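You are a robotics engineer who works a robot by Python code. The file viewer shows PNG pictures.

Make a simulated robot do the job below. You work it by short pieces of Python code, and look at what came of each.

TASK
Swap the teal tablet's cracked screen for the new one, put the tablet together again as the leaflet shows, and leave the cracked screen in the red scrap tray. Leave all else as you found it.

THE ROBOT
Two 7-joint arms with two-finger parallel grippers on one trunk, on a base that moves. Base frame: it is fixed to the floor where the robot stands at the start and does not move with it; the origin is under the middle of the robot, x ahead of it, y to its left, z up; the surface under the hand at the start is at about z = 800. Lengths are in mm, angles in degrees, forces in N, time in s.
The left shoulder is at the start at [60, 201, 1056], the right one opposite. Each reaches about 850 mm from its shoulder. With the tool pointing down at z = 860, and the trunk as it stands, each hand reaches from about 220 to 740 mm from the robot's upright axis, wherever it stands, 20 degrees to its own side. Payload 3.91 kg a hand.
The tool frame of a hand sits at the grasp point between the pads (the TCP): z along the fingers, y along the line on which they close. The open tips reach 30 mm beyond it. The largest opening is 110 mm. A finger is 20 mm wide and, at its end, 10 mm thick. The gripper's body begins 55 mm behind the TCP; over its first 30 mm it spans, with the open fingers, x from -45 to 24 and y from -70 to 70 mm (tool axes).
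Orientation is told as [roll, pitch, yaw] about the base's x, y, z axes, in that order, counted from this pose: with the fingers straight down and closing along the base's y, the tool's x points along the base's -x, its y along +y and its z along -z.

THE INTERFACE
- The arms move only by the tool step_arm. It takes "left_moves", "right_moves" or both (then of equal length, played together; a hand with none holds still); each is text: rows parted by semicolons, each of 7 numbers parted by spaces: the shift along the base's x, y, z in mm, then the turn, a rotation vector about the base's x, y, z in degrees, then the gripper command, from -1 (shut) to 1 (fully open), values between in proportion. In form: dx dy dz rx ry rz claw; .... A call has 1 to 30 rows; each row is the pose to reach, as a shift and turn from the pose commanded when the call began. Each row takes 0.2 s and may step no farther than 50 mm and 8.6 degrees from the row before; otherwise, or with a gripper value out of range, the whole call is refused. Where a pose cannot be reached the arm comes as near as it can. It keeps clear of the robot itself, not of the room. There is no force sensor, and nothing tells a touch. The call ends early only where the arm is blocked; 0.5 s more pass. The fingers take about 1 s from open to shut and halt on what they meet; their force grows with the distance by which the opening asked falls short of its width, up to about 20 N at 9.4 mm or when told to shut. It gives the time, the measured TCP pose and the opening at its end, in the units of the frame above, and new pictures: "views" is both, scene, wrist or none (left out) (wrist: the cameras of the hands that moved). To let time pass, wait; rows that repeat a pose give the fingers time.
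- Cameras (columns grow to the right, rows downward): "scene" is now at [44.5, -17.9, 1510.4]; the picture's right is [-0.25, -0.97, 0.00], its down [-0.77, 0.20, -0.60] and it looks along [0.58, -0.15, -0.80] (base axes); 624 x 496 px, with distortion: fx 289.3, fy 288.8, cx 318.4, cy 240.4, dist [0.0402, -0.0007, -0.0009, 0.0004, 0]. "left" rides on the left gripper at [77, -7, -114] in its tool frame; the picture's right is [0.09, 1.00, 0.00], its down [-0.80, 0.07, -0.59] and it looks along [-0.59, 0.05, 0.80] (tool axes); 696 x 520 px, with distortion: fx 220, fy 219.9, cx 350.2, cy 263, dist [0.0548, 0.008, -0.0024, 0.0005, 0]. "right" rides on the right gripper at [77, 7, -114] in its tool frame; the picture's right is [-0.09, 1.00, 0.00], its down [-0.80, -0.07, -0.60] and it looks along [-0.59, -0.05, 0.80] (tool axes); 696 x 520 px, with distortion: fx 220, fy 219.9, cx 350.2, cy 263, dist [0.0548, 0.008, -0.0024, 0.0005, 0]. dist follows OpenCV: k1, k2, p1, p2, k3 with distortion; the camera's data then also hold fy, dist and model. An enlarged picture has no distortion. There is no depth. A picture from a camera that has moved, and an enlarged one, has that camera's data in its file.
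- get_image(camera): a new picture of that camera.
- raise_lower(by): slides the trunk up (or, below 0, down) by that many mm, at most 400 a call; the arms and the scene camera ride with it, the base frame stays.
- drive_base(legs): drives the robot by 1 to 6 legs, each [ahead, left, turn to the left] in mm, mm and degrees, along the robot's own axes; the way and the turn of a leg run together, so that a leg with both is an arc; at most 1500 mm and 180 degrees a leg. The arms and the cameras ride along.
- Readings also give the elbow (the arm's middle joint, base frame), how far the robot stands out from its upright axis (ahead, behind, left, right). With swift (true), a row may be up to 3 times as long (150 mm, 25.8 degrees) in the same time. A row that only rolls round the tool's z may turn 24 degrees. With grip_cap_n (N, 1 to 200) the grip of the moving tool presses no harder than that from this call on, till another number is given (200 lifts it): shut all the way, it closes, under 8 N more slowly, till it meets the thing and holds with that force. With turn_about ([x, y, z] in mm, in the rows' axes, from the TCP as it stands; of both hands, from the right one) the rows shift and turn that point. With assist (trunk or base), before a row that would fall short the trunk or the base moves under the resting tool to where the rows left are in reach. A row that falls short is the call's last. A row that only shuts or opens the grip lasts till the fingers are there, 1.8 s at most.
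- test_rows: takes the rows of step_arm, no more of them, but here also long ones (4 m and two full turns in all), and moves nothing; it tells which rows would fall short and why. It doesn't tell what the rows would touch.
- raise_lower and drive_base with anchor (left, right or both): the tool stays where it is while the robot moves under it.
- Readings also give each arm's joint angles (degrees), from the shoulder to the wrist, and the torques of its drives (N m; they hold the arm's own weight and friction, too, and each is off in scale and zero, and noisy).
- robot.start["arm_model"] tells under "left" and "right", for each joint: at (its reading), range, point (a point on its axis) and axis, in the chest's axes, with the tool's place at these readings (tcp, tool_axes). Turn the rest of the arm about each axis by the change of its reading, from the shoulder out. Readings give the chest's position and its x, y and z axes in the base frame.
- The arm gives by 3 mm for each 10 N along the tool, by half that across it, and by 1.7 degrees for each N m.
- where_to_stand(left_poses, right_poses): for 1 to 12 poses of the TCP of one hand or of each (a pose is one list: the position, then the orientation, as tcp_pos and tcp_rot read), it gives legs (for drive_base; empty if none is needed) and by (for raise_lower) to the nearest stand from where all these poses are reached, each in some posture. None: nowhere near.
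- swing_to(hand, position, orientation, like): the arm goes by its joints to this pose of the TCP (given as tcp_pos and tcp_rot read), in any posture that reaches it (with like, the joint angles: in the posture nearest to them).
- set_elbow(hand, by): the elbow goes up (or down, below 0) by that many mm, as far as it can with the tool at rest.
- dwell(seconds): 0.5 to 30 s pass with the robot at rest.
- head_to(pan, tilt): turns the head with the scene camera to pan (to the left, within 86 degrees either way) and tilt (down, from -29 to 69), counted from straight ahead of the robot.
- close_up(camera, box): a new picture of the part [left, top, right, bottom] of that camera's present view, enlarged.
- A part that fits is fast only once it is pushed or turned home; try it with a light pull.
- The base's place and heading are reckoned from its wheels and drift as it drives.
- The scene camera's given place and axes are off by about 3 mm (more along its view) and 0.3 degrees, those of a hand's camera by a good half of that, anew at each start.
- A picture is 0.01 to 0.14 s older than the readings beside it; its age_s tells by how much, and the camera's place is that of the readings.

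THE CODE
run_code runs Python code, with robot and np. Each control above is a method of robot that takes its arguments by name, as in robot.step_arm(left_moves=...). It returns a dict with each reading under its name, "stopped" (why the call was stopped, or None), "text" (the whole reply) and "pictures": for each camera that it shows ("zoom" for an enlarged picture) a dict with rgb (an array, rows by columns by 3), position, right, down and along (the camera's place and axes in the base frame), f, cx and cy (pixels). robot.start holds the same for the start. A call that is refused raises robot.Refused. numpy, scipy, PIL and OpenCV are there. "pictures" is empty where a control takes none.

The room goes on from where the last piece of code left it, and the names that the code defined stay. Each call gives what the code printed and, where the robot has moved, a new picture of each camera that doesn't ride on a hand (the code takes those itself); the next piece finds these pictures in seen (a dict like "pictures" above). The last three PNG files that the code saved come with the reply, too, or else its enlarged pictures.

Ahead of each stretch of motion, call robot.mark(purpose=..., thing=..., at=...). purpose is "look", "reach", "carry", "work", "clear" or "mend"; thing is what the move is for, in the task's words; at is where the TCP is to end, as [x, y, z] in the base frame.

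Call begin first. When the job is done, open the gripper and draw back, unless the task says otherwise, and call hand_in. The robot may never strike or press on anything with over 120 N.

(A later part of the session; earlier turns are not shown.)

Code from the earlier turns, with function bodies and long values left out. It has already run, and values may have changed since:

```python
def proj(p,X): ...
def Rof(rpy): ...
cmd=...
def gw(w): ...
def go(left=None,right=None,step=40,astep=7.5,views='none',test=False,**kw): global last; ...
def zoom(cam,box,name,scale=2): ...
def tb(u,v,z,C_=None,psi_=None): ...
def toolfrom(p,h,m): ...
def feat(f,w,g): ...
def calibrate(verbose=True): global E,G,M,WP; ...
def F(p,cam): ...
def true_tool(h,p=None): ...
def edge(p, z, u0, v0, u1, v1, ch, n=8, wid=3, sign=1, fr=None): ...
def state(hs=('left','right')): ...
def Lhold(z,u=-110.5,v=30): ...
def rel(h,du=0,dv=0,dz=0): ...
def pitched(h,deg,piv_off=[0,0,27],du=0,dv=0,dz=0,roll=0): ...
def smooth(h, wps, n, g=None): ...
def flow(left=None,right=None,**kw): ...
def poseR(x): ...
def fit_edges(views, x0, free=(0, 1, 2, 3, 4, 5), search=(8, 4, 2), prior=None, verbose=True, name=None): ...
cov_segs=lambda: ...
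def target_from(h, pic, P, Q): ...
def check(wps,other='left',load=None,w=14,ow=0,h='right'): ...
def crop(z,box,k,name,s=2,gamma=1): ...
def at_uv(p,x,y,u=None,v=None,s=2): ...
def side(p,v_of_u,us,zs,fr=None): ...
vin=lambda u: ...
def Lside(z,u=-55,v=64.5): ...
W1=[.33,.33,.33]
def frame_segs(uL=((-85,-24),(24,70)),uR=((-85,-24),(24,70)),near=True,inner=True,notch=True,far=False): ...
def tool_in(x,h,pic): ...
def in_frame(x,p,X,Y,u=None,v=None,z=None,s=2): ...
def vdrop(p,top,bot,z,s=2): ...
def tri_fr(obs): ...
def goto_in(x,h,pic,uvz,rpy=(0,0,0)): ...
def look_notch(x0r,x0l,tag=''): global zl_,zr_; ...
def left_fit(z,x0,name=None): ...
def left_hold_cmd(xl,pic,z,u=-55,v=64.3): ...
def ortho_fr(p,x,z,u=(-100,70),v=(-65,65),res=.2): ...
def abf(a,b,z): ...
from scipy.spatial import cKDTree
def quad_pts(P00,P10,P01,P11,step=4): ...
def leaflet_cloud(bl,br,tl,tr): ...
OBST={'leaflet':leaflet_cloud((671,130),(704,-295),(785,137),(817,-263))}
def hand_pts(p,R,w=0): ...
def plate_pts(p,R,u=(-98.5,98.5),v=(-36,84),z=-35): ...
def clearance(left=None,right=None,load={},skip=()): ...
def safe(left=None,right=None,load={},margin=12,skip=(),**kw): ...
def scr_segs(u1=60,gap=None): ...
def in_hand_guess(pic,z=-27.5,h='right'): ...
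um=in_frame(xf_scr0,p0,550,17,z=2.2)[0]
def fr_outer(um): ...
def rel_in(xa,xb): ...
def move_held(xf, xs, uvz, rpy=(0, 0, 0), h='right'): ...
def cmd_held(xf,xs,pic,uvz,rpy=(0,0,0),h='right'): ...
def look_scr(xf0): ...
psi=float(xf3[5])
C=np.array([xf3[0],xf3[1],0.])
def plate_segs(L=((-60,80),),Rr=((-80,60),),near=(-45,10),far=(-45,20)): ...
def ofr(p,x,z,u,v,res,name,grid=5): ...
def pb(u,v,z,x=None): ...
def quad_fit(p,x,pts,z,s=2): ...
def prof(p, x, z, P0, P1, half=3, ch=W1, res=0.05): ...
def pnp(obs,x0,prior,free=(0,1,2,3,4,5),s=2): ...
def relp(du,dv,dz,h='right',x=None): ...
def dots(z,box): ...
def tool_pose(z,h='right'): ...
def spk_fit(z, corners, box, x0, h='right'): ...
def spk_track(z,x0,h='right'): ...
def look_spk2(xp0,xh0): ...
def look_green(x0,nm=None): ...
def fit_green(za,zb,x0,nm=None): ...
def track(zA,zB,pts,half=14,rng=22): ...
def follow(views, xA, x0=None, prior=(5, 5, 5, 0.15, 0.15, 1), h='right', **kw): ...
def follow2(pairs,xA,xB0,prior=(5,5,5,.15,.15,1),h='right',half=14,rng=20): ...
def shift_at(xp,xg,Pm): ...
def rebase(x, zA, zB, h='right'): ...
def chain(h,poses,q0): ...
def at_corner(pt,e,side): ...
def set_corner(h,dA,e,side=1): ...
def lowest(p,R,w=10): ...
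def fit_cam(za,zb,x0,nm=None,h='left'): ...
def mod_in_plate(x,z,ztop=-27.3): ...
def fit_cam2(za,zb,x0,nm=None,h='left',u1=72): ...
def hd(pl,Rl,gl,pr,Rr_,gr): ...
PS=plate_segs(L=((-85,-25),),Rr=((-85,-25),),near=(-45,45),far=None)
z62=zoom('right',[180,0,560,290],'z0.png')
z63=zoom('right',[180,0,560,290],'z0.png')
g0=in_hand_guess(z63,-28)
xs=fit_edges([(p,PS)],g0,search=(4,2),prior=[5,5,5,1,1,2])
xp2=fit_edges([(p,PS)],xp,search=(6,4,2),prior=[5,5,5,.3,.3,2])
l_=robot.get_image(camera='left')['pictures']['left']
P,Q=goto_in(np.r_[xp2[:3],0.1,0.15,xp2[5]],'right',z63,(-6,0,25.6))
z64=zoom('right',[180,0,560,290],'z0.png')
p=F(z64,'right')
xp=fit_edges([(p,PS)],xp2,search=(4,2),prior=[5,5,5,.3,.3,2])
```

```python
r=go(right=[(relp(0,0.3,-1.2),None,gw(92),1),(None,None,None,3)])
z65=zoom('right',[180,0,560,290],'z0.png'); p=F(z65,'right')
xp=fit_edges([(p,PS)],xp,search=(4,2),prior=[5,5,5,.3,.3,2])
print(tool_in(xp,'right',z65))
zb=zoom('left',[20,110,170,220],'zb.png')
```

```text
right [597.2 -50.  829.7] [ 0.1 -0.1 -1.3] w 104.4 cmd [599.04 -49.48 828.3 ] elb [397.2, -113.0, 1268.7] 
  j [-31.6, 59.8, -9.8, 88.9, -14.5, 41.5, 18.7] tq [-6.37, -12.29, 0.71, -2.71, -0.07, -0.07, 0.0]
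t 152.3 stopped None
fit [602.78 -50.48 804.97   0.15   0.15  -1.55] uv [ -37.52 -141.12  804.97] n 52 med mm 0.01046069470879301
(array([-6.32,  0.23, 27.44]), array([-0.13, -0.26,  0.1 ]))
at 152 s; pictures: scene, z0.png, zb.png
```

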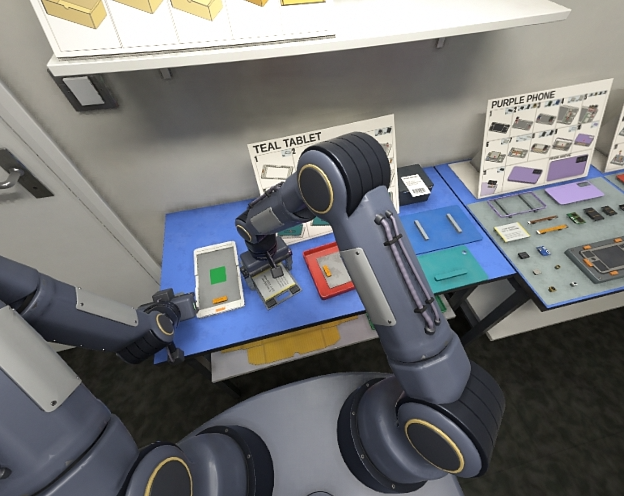

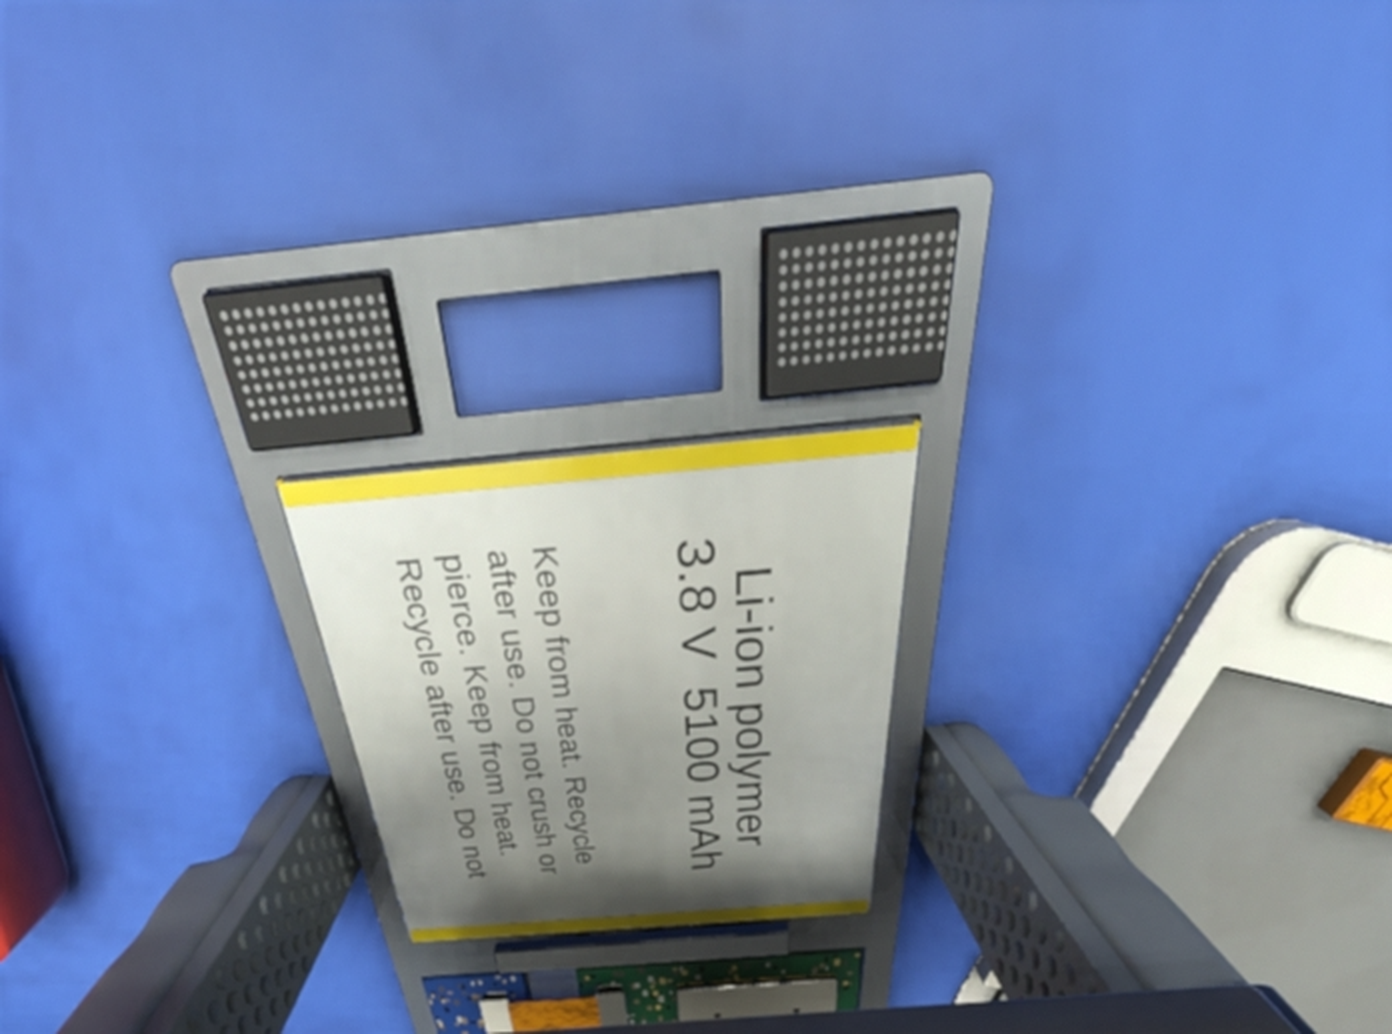

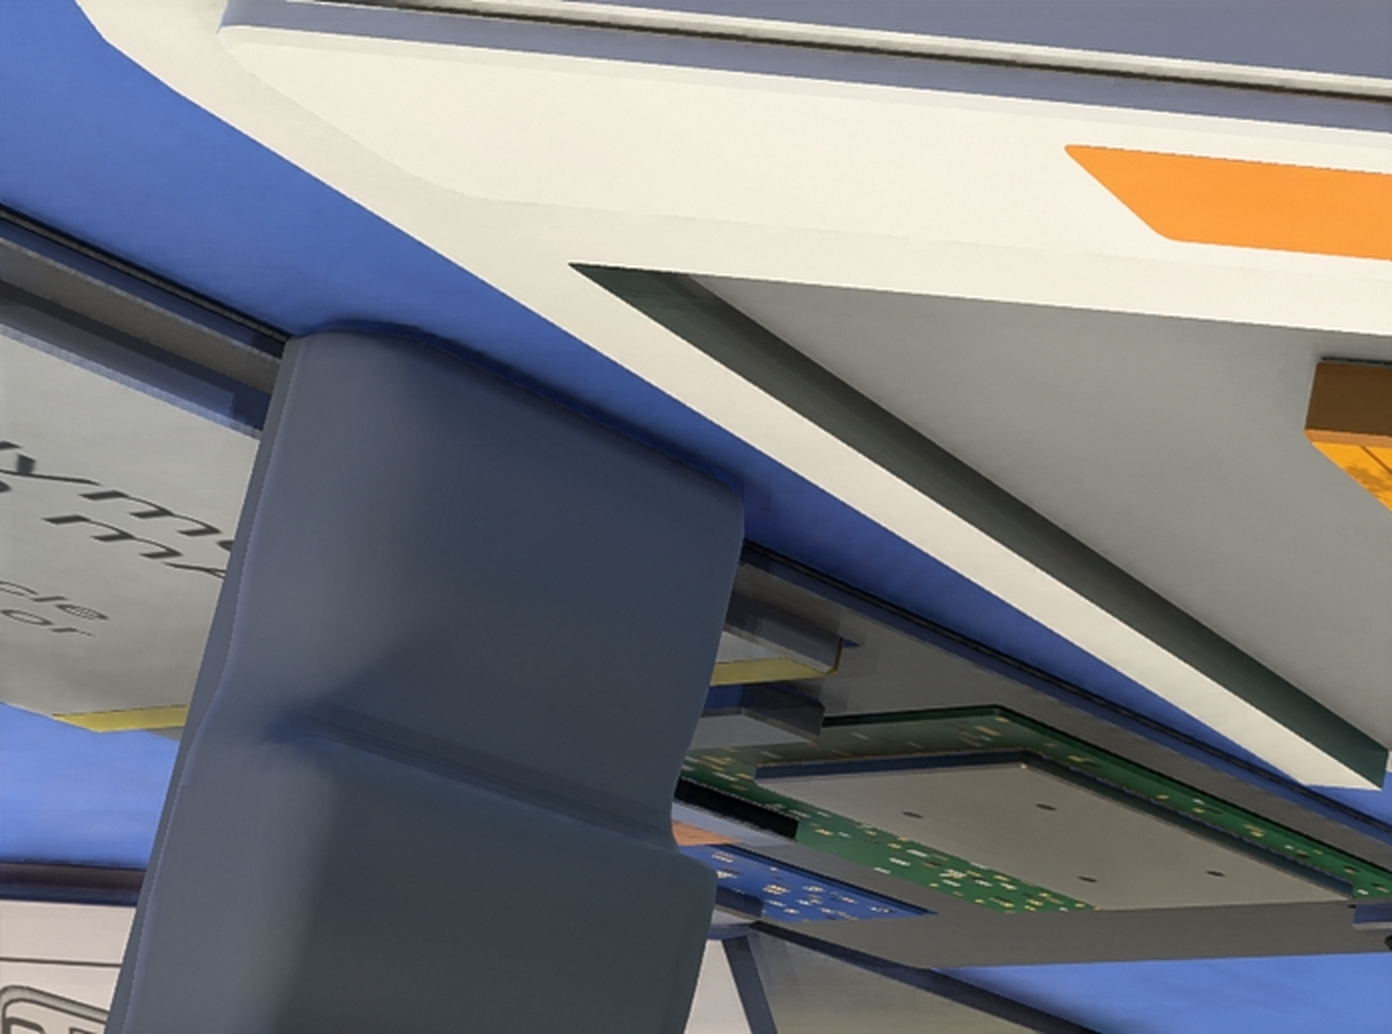

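```python
robot.mark(purpose='carry',thing='mid plate',at=tb(-6,0,836).tolist())
r=go(right=[(relp(0,0,3.5),None,None,1),(relp(-2,0,7.5),None,None,2)])
z66=zoom('right',[180,0,560,290],'z0.png'); p=F(z66,'right')
def held_guess(z,d=(6.3,-.2,-27.44)):
    t,R=true_tool('right',z); return np.r_[t+R.apply(d),R.as_euler('xyz',degrees=True)]
xs=fit_edges([(p,PS)],held_guess(z66),search=(6,4,2),prior=[5,5,5,1,1,2]); print(tool_in(xs,'right',z66))
zb=zoom('left',[20,110,220,240],'zb.png')
```

```text
right [594.8 -50.2 833.3] [ 0.1  0.  -1.3] w 104.4 cmd [597.04 -49.43 835.8 ] elb [394.0, -111.2, 1272.7] 
  j [-31.9, 59.0, -9.8, 89.6, -14.5, 41.7, 18.8] tq [-7.15, -15.69, 0.9, -3.83, 0.04, 0.26, -0.01]
t 153.2 stopped None
fit [601.08 -50.49 807.62   0.24   0.31  -1.53] uv [ -39.13 -141.67  807.62] n 52 med mm 0.01328297377422283
(array([-6.3 ,  0.33, 27.4 ]), array([-0.23, -0.21,  0.12]))
at 153 s; pictures: scene, z0.png, zb.png
```

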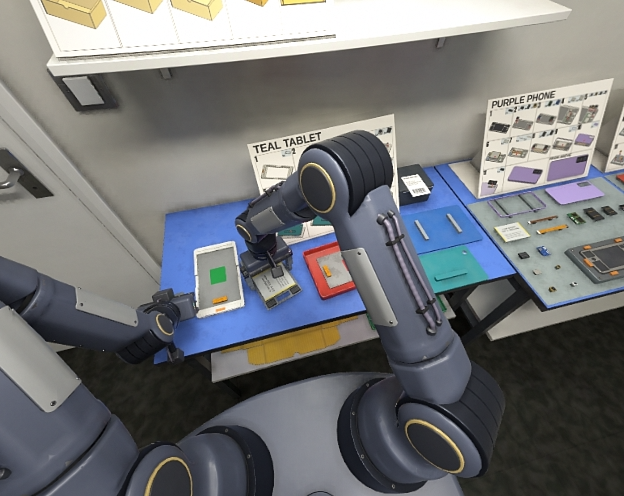

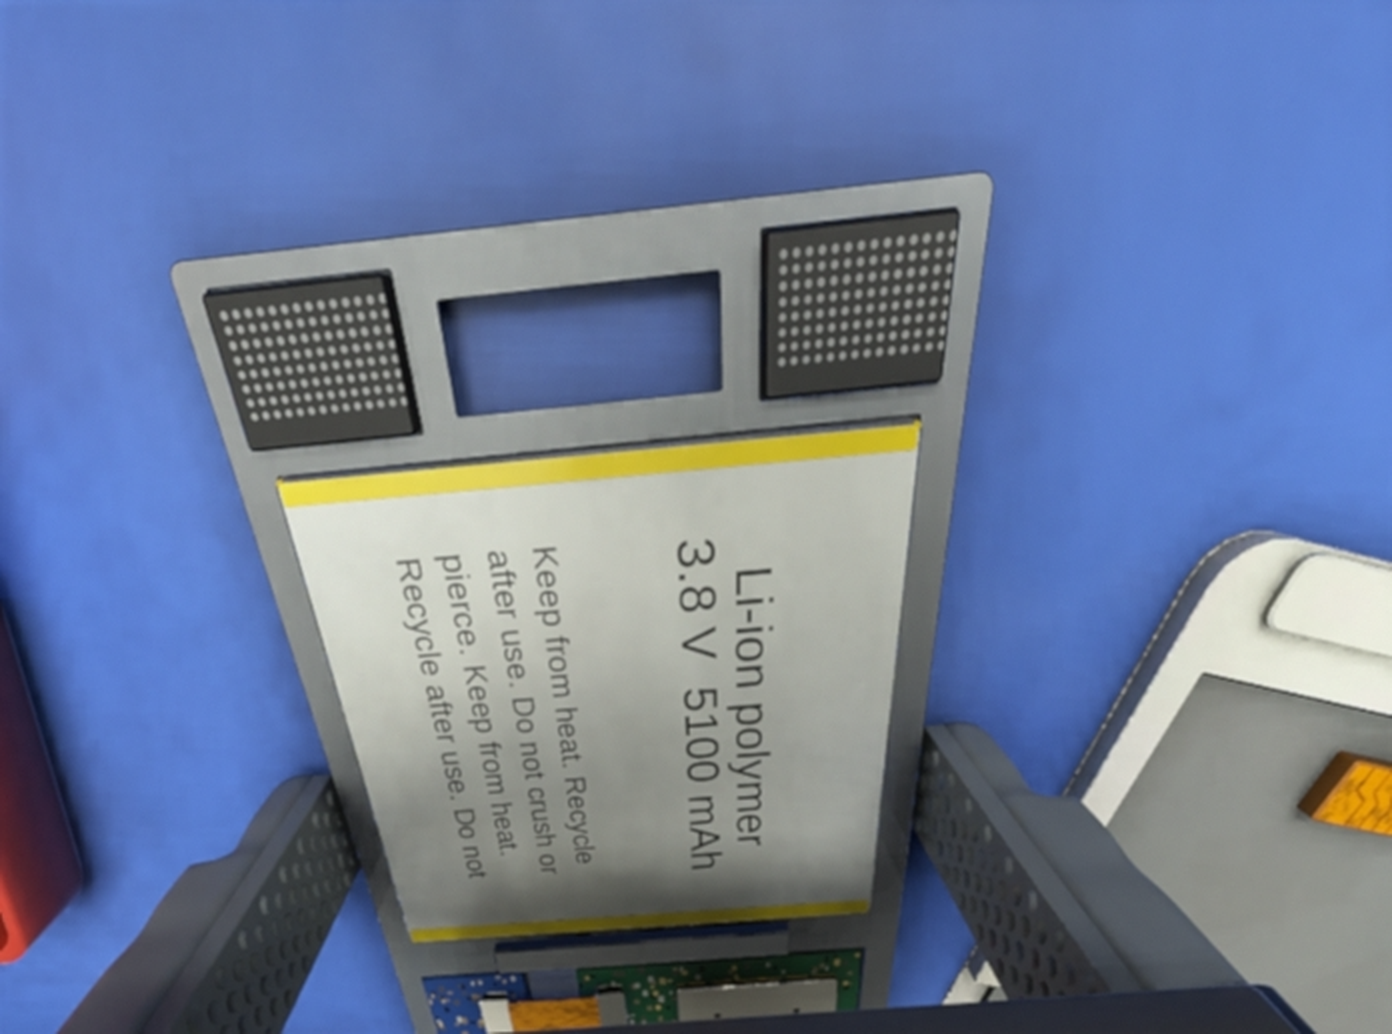

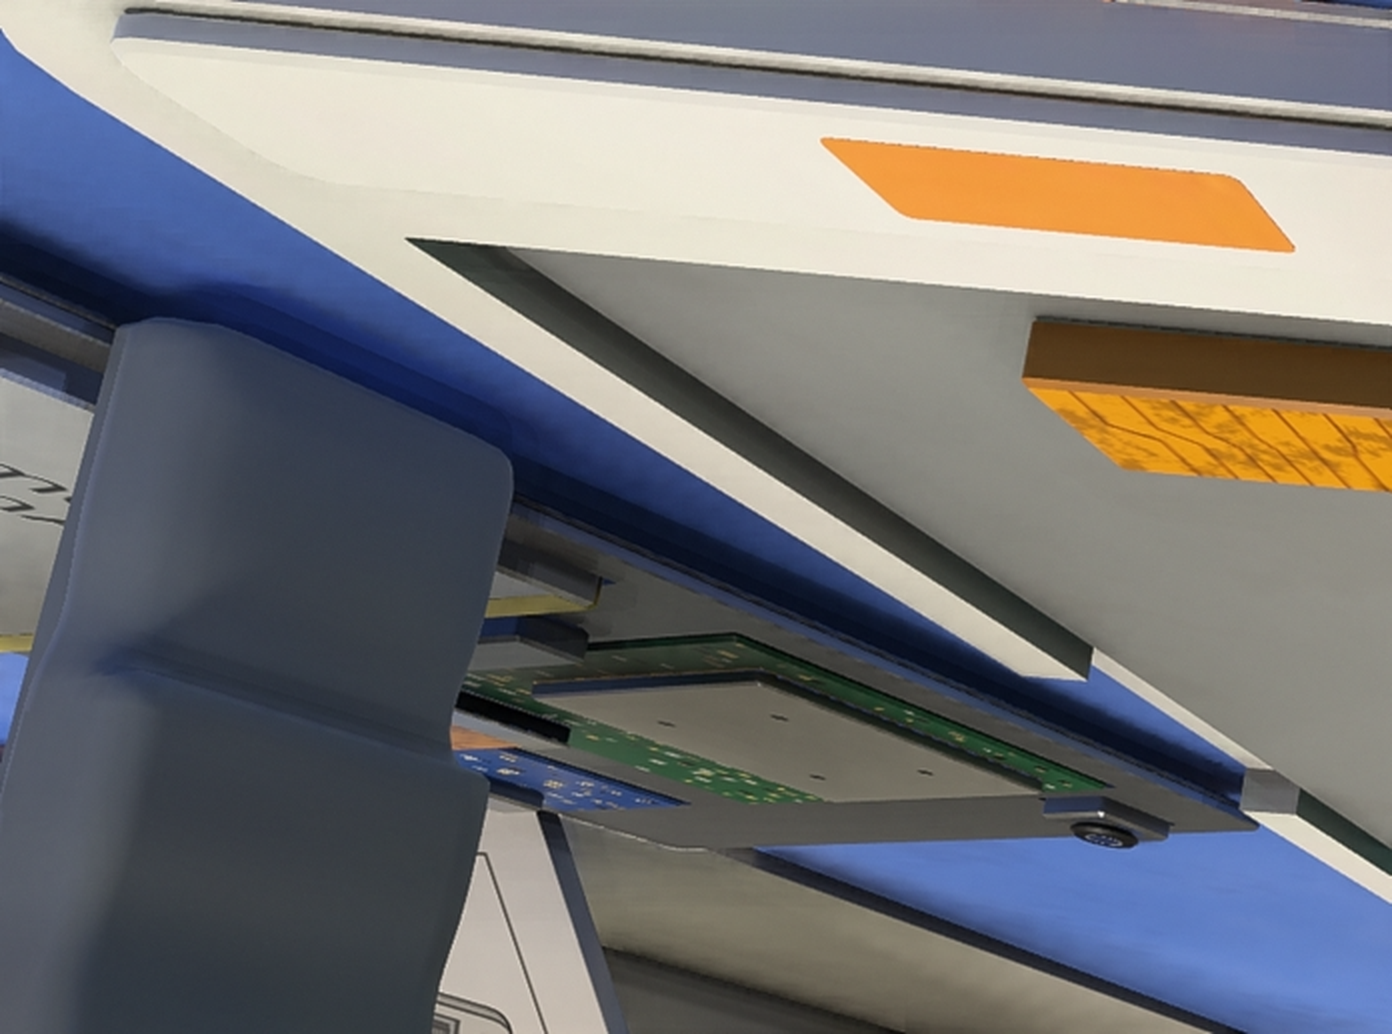

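```python
c0=cmd['right']['p'].copy(); e0=cmd['right']['R'].as_euler('xyz',degrees=True)
xfg=np.r_[C[:2],809.1,0.1,0.2,psi]
P,Q=cmd_held(xfg,xs,z66,(0,0,9)); e1=Q.as_euler('xyz',degrees=True); print(P,e1)
PLT={'right':{'u':(-84,96.5),'v':(-53,53),'z':-28.5,'w':105}}
Rw=[(c0+[-3,0.5,6],e0,gw(92),1),(c0+[-3,7,11],e0,gw(92),1),(c0+[6,34,11.5],e0*.85+e1*.15,gw(92),1.5),(c0*.25+P*.75+[-10,6,0.5],e0*.25+e1*.75,gw(92),2.5),(P,e1,gw(92),3)]
T_=cKDTree(OBST['leaflet'])
for q in smooth('right',Rw,None):
    pts=plate_pts(q[0],q[1],PLT['right']['u'],PLT['right']['v'],-28.5); print(q[0],q[1].as_euler('xyz',degrees=True)[2].round(1),T_.query(pts)[0].min().round(1),pts[:,2].min().round(1))
print(clearance(None,Rw,PLT))
```

```text
[678.9   74.69 846.26] [  0.11   0.34 -17.97]
[594.04 -48.93 841.8 ] -1.3 2.2 812.3
[594.04 -42.43 846.8 ] -1.3 5.3 817.3
[598.79 -26.06 847.24] -2.6 19.3 817.8
[609.48  -2.98 846.97] -5.4 38.9 817.6
[629.81  27.16 845.25] -10.1 65.1 815.9
[648.44  49.66 844.14] -13.8 86.3 814.9
[660.89  61.85 844.3 ] -15.8 98.9 815.1
[671.35  71.05 844.92] -17.4 109.0 815.7
[678.9   74.69 846.26] -18.0 114.1 817.1
{('right', 'leaflet'): (1.0, 0.25), ('right', 'tray'): (39.0, 0.5), ('right', 'printer'): (398.2, 0.0), ('right', 'shelf'): (204.0, 9.0), 'hands': (16.0, 7.75)}
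at 153 s; pictures: none, as the robot has not moved
```

```python
m=c0*.25+P*.75+[-10,6,0]; m[2]=848
Rw=[(c0+[-3,0.8,6.5],e0,gw(92),1),(c0+[-3,7,12],e0,gw(92),1),(c0+[6,34,12.5],e0*.85+e1*.15,gw(92),1.8),(m,e0*.25+e1*.75,gw(92),3),(P+[0,0,.5],e1,gw(92),3.2)]
r=safe(None,Rw,PLT,margin=.5)
z67=zoom('right',[180,0,560,290],'z0.png'); p=F(z67,'right')
xf=fit_edges([(p,fr_outer(um))],xfg,search=(8,4,2),prior=[5,5,5,.3,.3,2],name='f')
zb=zoom('left',[110,70,350,250],'zb.png')
```

```text
{('right', 'leaflet'): (1.2, 0.25), ('right', 'tray'): (39.1, 0.0), 'hands': (17.6, 8.25)}
right [677.2  74.3 844.9] [ -0.1   0.  -17.9] w 104.4 cmd [678.9   74.69 846.76] elb [425.0, -21.4, 1212.7] 
  j [-41.9, 75.8, -10.5, 57.7, -6.4, 59.4, 39.6] tq [-7.18, -18.74, 0.74, -5.32, 0.05, 0.29, -0.1]
t 155.7 stopped None
fit [681.73  70.49 809.16   0.04   0.14 -18.29] uv [ -0.38  -1.52 809.16] n 54 med mm 0.02266046040284964
at 156 s; pictures: scene, z0.png, f0.png, zb.png
```

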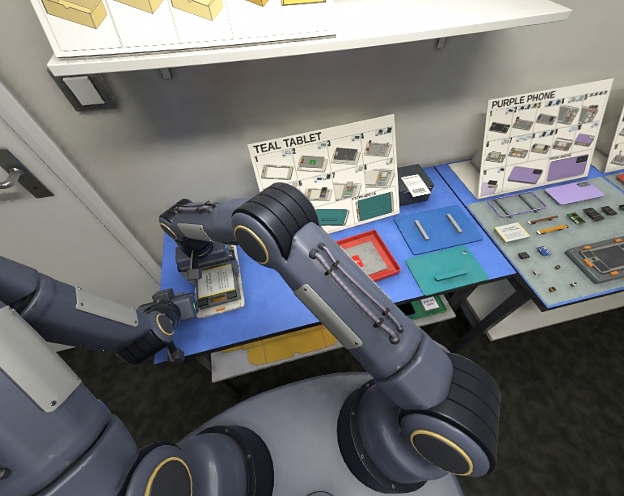

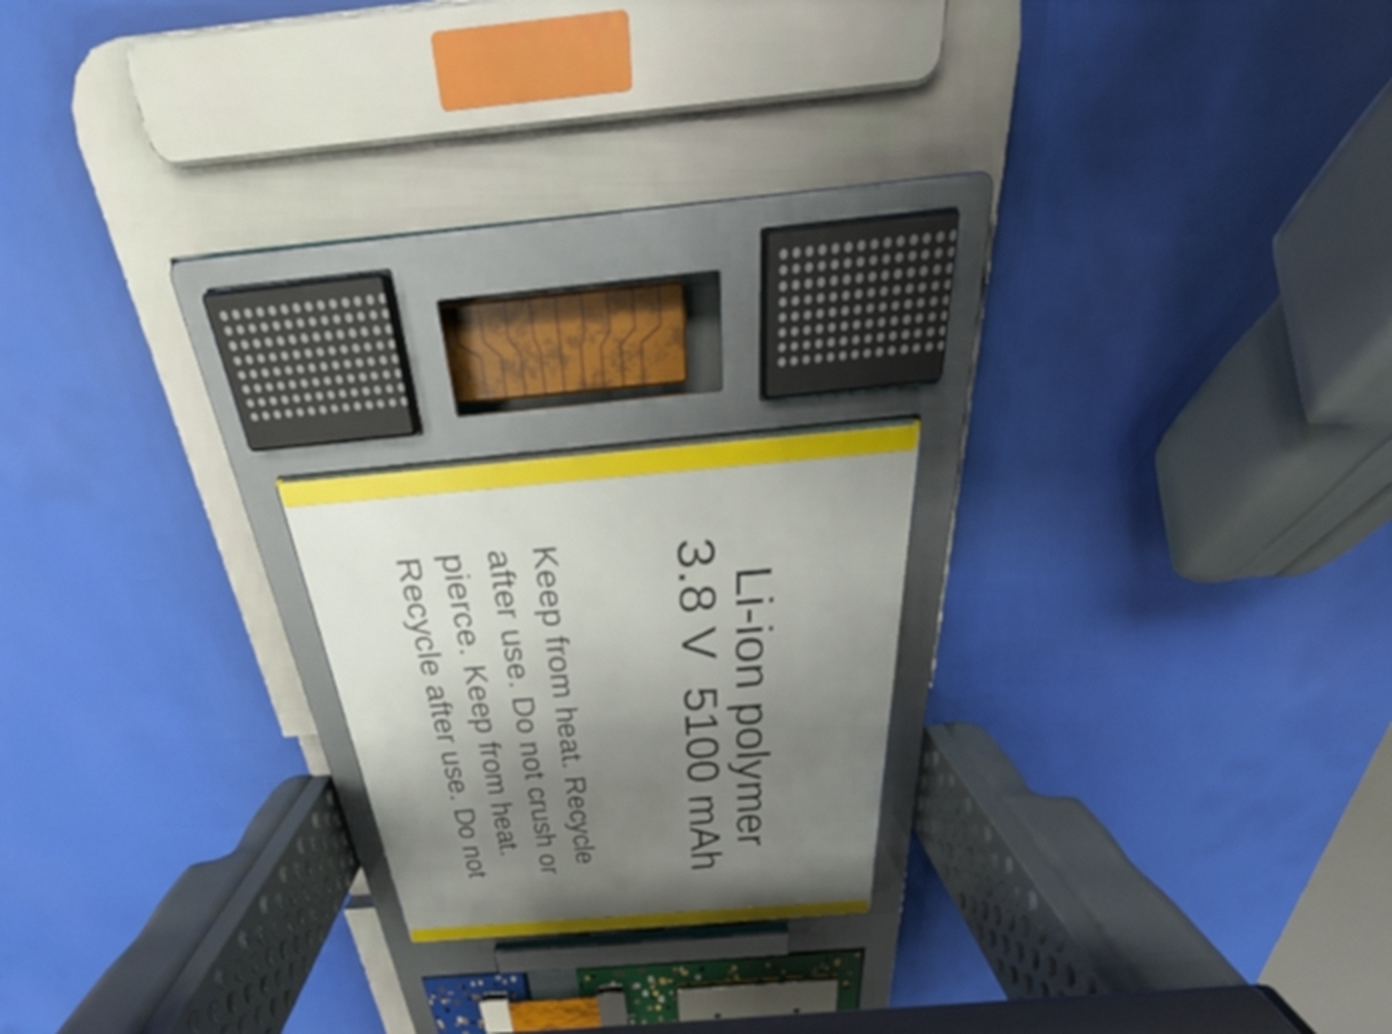

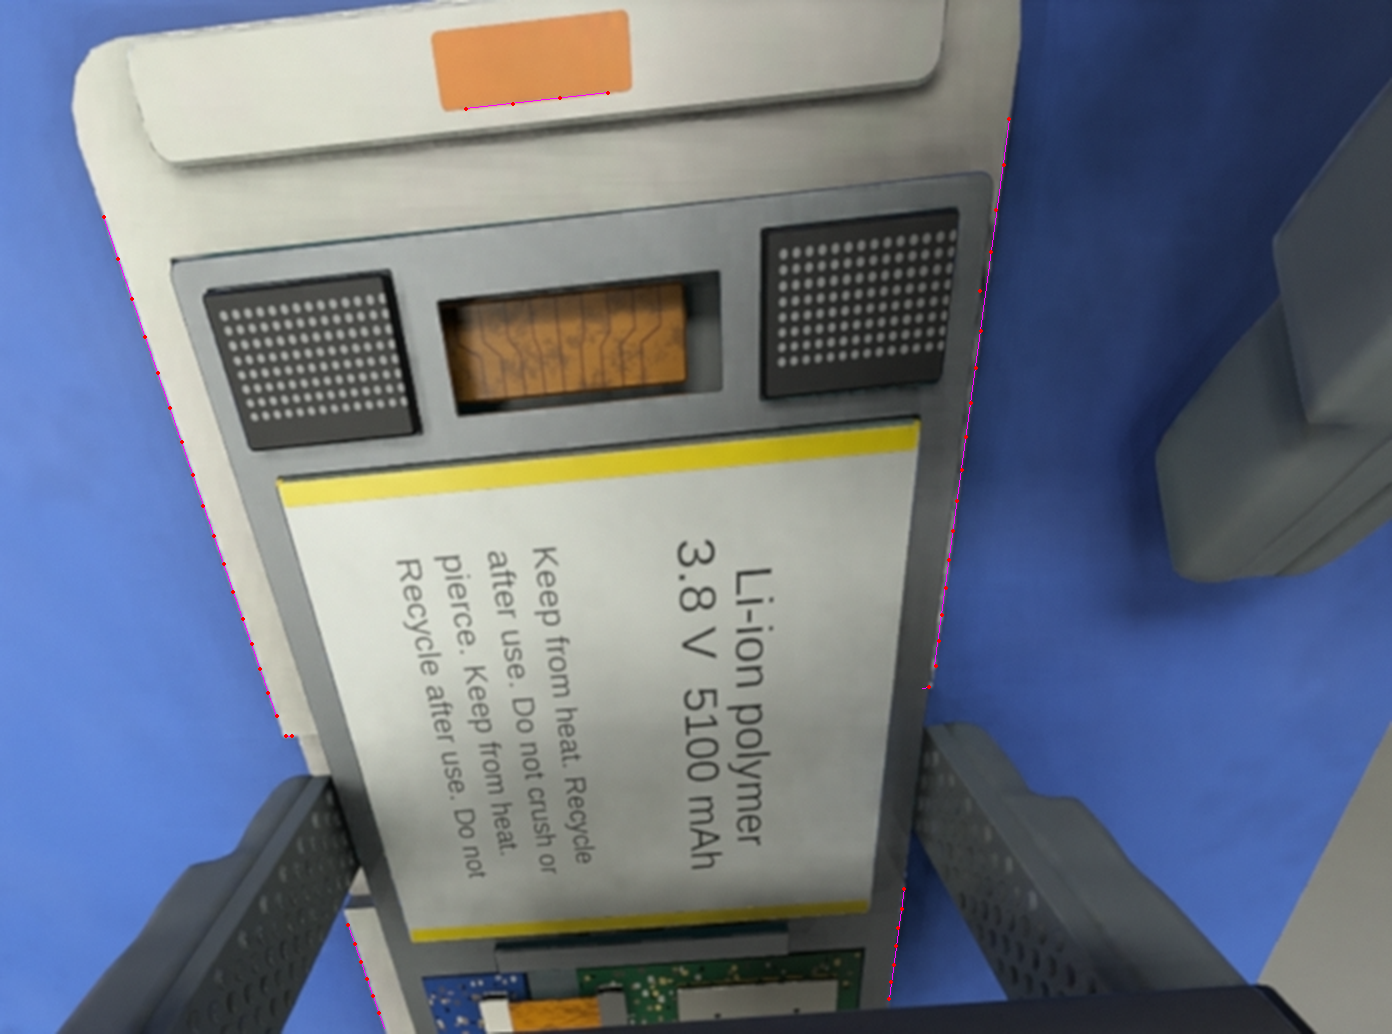

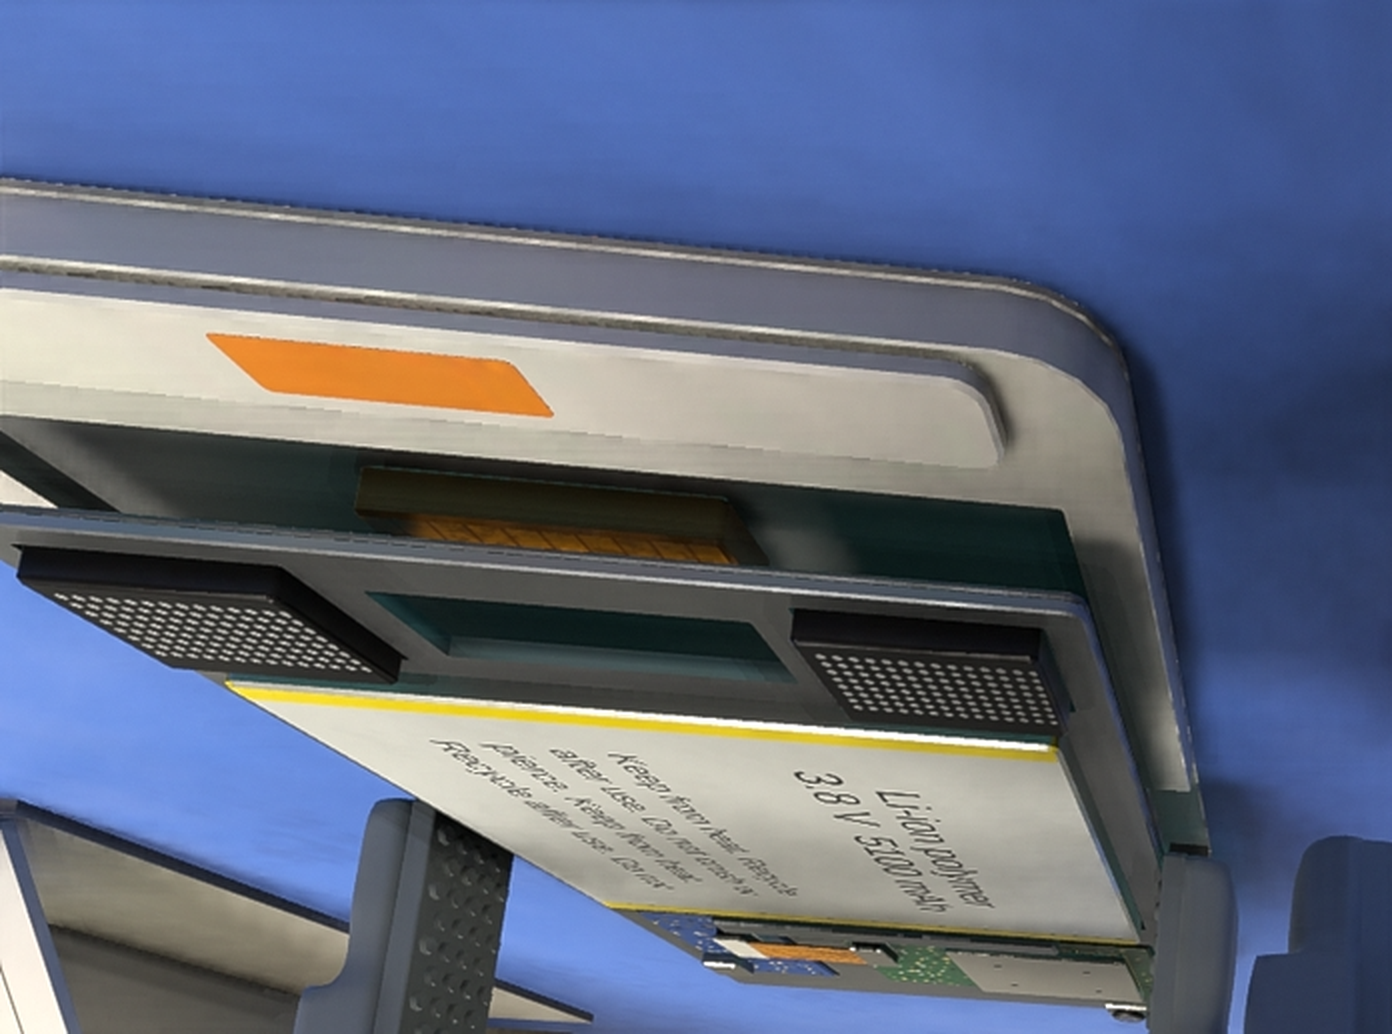

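```python
t66,R66=true_tool('right',z66); HP=(R66.inv().apply(xs[:3]-t66),R66.inv()*Rof(xs[3:]))
def held(z,H=None):
    H=HP if H is None else H; t,R=true_tool('right',z); return np.r_[t+R.apply(H[0]),(R*H[1]).as_euler('xyz',degrees=True)]
xs67=held(z67); print('plate in frame',rel_in(xf,xs67))
print('img diff',np.abs(z67['rgb'][250:450,160:420].astype(float).mean(2)-z66['rgb'][250:450,160:420].astype(float).mean(2)*z67['rgb'][250:450,160:420].mean()/z66['rgb'][250:450,160:420].mean()).mean())
# check the in-hand pose on the battery's edges
bat=[((-64.5,-40,2.8),(-64.5,40,2.8),[1,1,-2],0),((-60,46.5,2.8),(15,46.5,2.8),W1,0),((15,-46.5,2.8),(-60,-46.5,2.8),W1,0)]
for z in (z66,z67):
    xb=fit_edges([(F(z,'right'),bat)],held(z),search=(1.5,1),prior=[5,5,5,.3,.3,2],verbose=False); print(tool_in(xb,'right',z))
zl=zoom('scene',[245,110,405,235],'leaf.png')
```

```text
plate in frame (array([ 0.41,  3.58, 10.21]), array([0.09, 0.08, 0.27]))
img diff 7.770851793579082
(array([-7.12,  0.61, 29.29]), array([-0.24,  0.34,  0.34]))
(array([-7.21,  0.6 , 29.36]), array([-0.23,  0.14,  0.38]))
at 156 s; pictures: leaf.png
```

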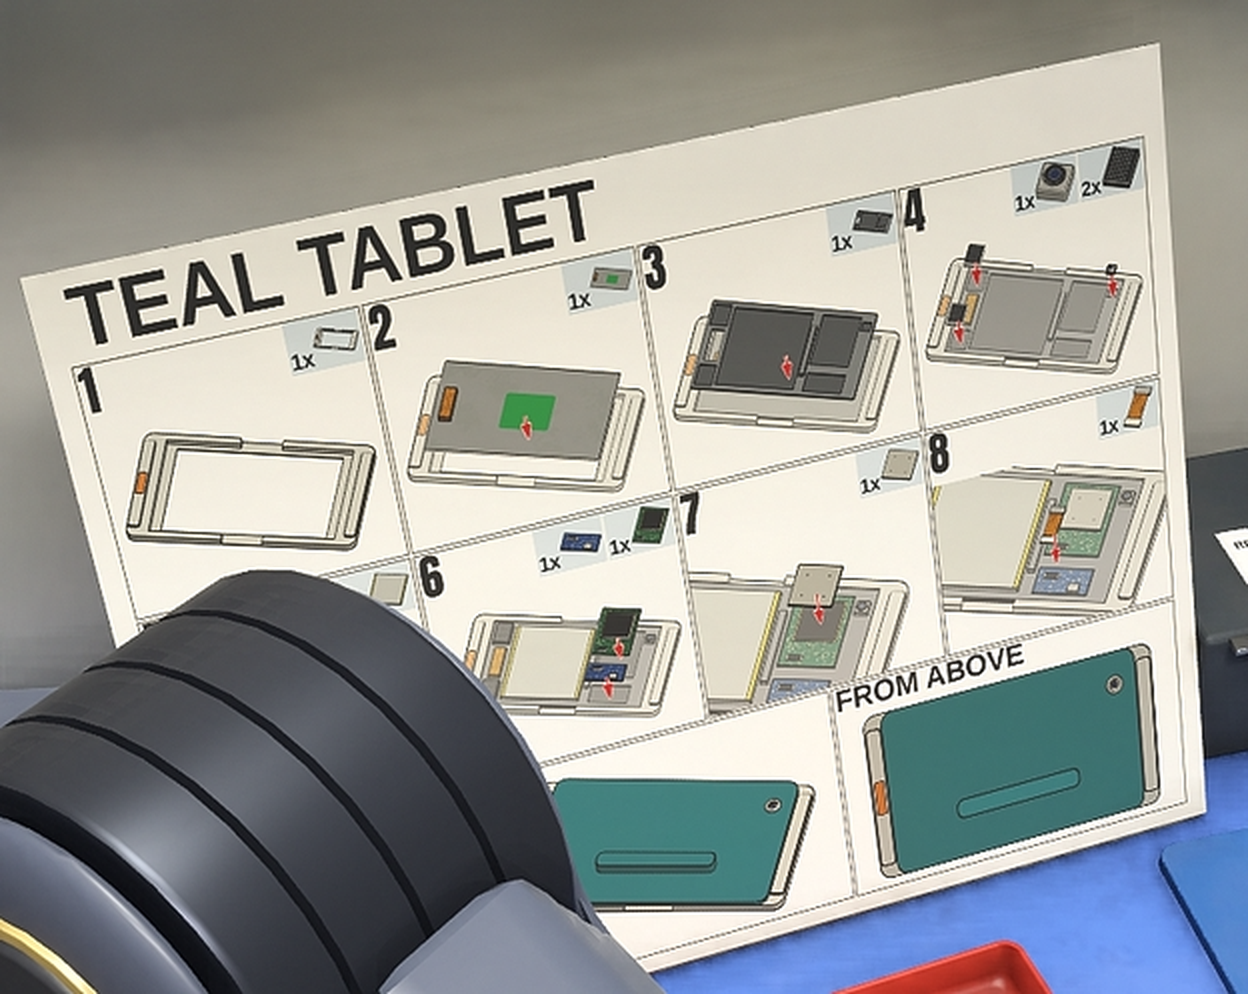

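```python
P,Q=cmd_held(xf,xs67,z67,(0,0,3.6)); print(P-cmd['right']['p'],Q.as_euler('xyz',degrees=True))
r=go(right=[(P+[0,0,3.5],Q,None,1),(P,Q,None,2)])
def look_pl(xf0,name='z0.png'):
    z=zoom('right',[180,0,560,290],name); p=F(z,'right')
    xf=fit_edges([(p,fr_outer(um))],xf0,search=(4,2),prior=[5,5,5,.3,.3,2])
    xs=held(z); xb=fit_edges([(p,bat)],xs,search=(1.5,1),prior=[5,5,5,.3,.3,2],verbose=False)
    print('plate in frame',rel_in(xf,xs),'\ntool in battery',tool_in(xb,'right',z)); return z,xf,xs
z68,xf,xs=look_pl(xf)
zb=zoom('left',[110,70,350,250],'zb.png')
```

```text
[-1.53 -3.18 -6.62] [  0.01   0.26 -18.24]
right [675.2  70.6 838.3] [  0.    0.1 -17.8] w 104.4 cmd [677.37  71.51 840.14] elb [430.0, -25.5, 1209.5] 
  j [-41.4, 75.9, -10.5, 58.7, -6.5, 58.3, 39.3] tq [-6.4, -18.61, 0.47, -5.37, 0.03, 0.2, -0.07]
t 156.6 stopped None
fit [683.47  70.04 808.36  -0.04   0.11 -18.35] uv [  1.41  -1.41 808.36] n 53 med mm 0.019638303282705813
plate in frame (array([-0.57, -0.81,  4.22]), array([0.19, 0.1 , 0.31])) 
tool in battery (array([-7.26,  0.6 , 29.36]), array([-0.24,  0.04,  0.36]))
at 157 s; pictures: scene, z0.png, zb.png
```

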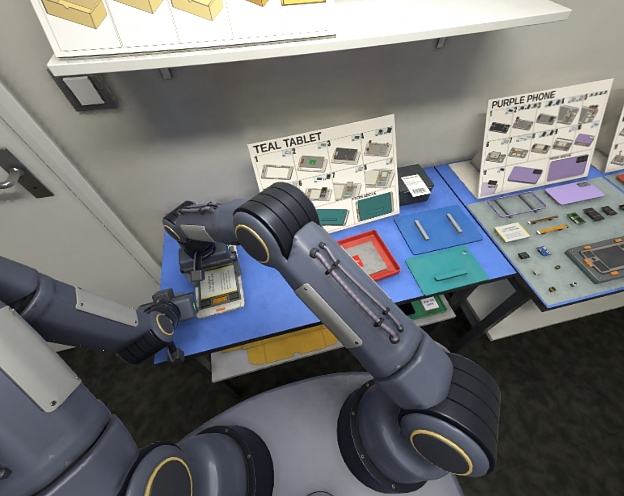

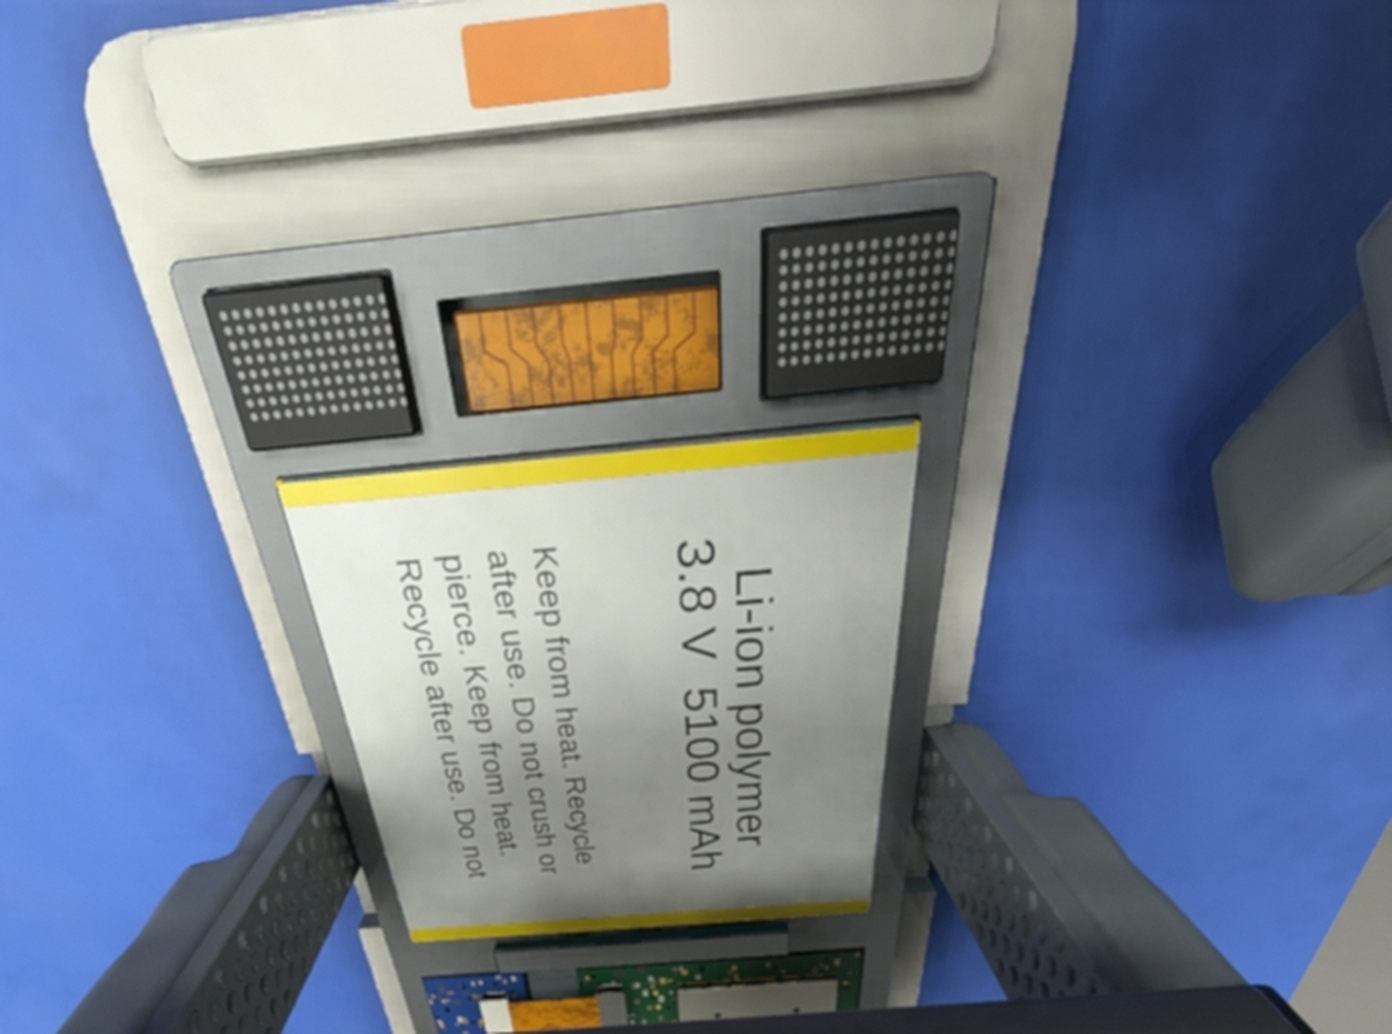

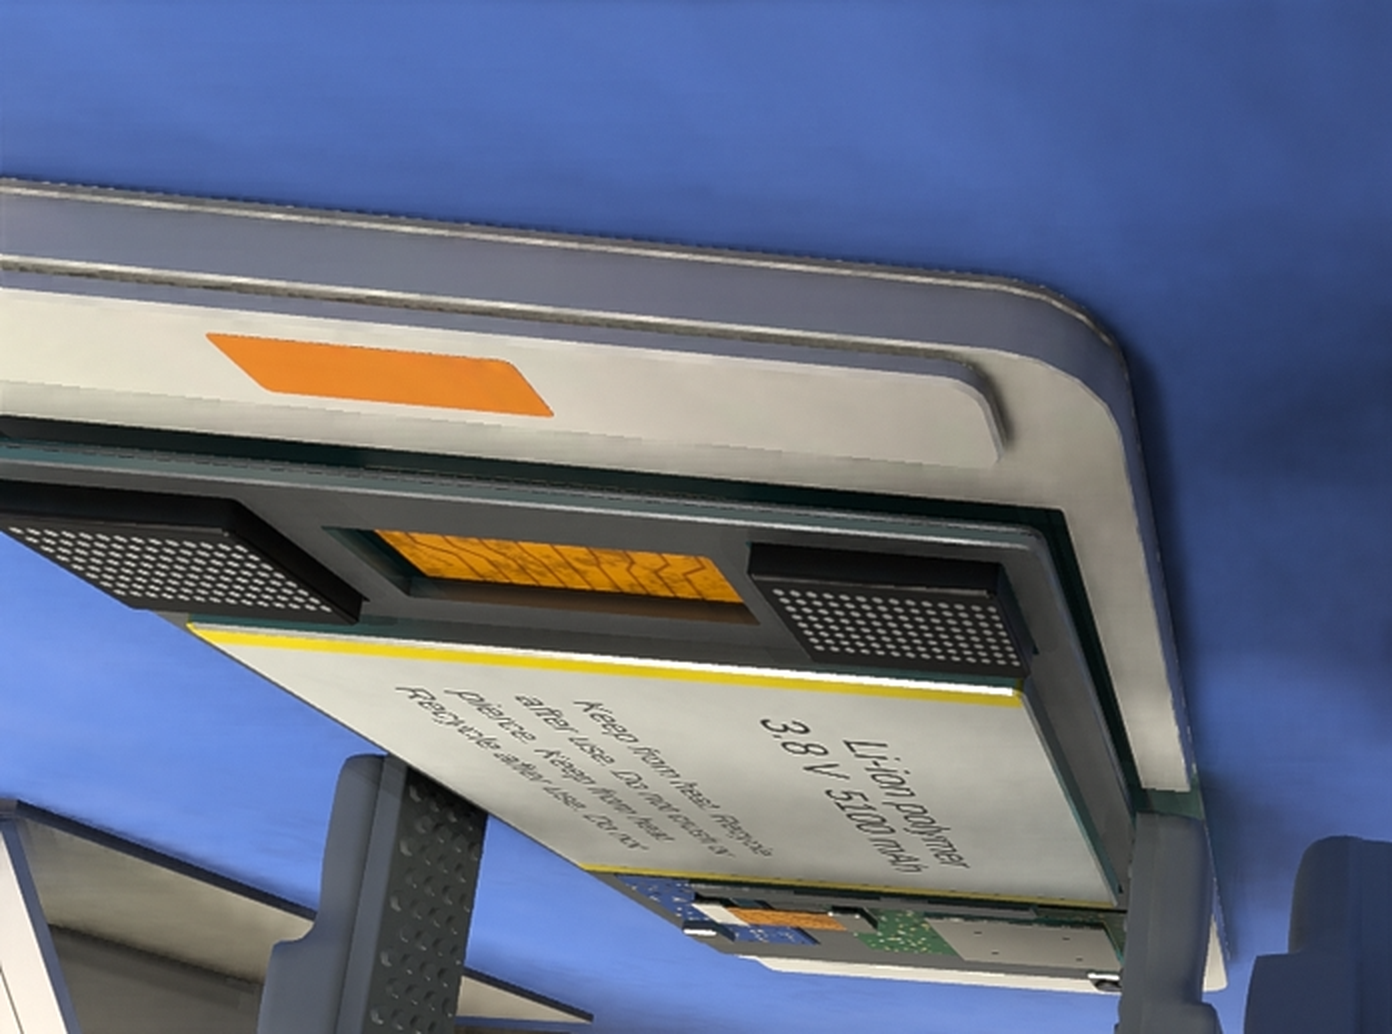

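```python
P,Q=cmd_held(xf,xs,z68,(0,0,2.9)); print(P-cmd['right']['p'],Q.as_euler('xyz',degrees=True))
r=go(right=[(P,Q,None,2)])
z69,xf,xs=look_pl(xf)
zb=zoom('left',[110,70,350,250],'zb.png')
```

```text
[ 0.79  0.72 -1.33] [ -0.18   0.16 -18.55]
right [676.7  73.1 837.8] [ -0.2  -0.2 -18.4] w 104.4 cmd [678.15  72.23 838.81] elb [425.0, -22.4, 1205.0] 
  j [-41.7, 76.2, -10.8, 58.5, -6.5, 58.1, 40.0] tq [-7.0, -19.38, 0.26, -5.36, 0.09, 0.24, -0.03]
t 157.2 stopped None
fit [681.35  70.5  807.89   0.03   0.08 -18.3 ] uv [ -0.75  -1.63 807.89] n 53 med mm 0.03022680061931883
plate in frame (array([0.14, 0.36, 2.45]), array([ 0.02, -0.19, -0.18])) 
tool in battery (array([-7.36,  0.6 , 29.34]), array([-0.24, -0.12,  0.36]))
at 157 s; pictures: scene, z0.png, zb.png
```

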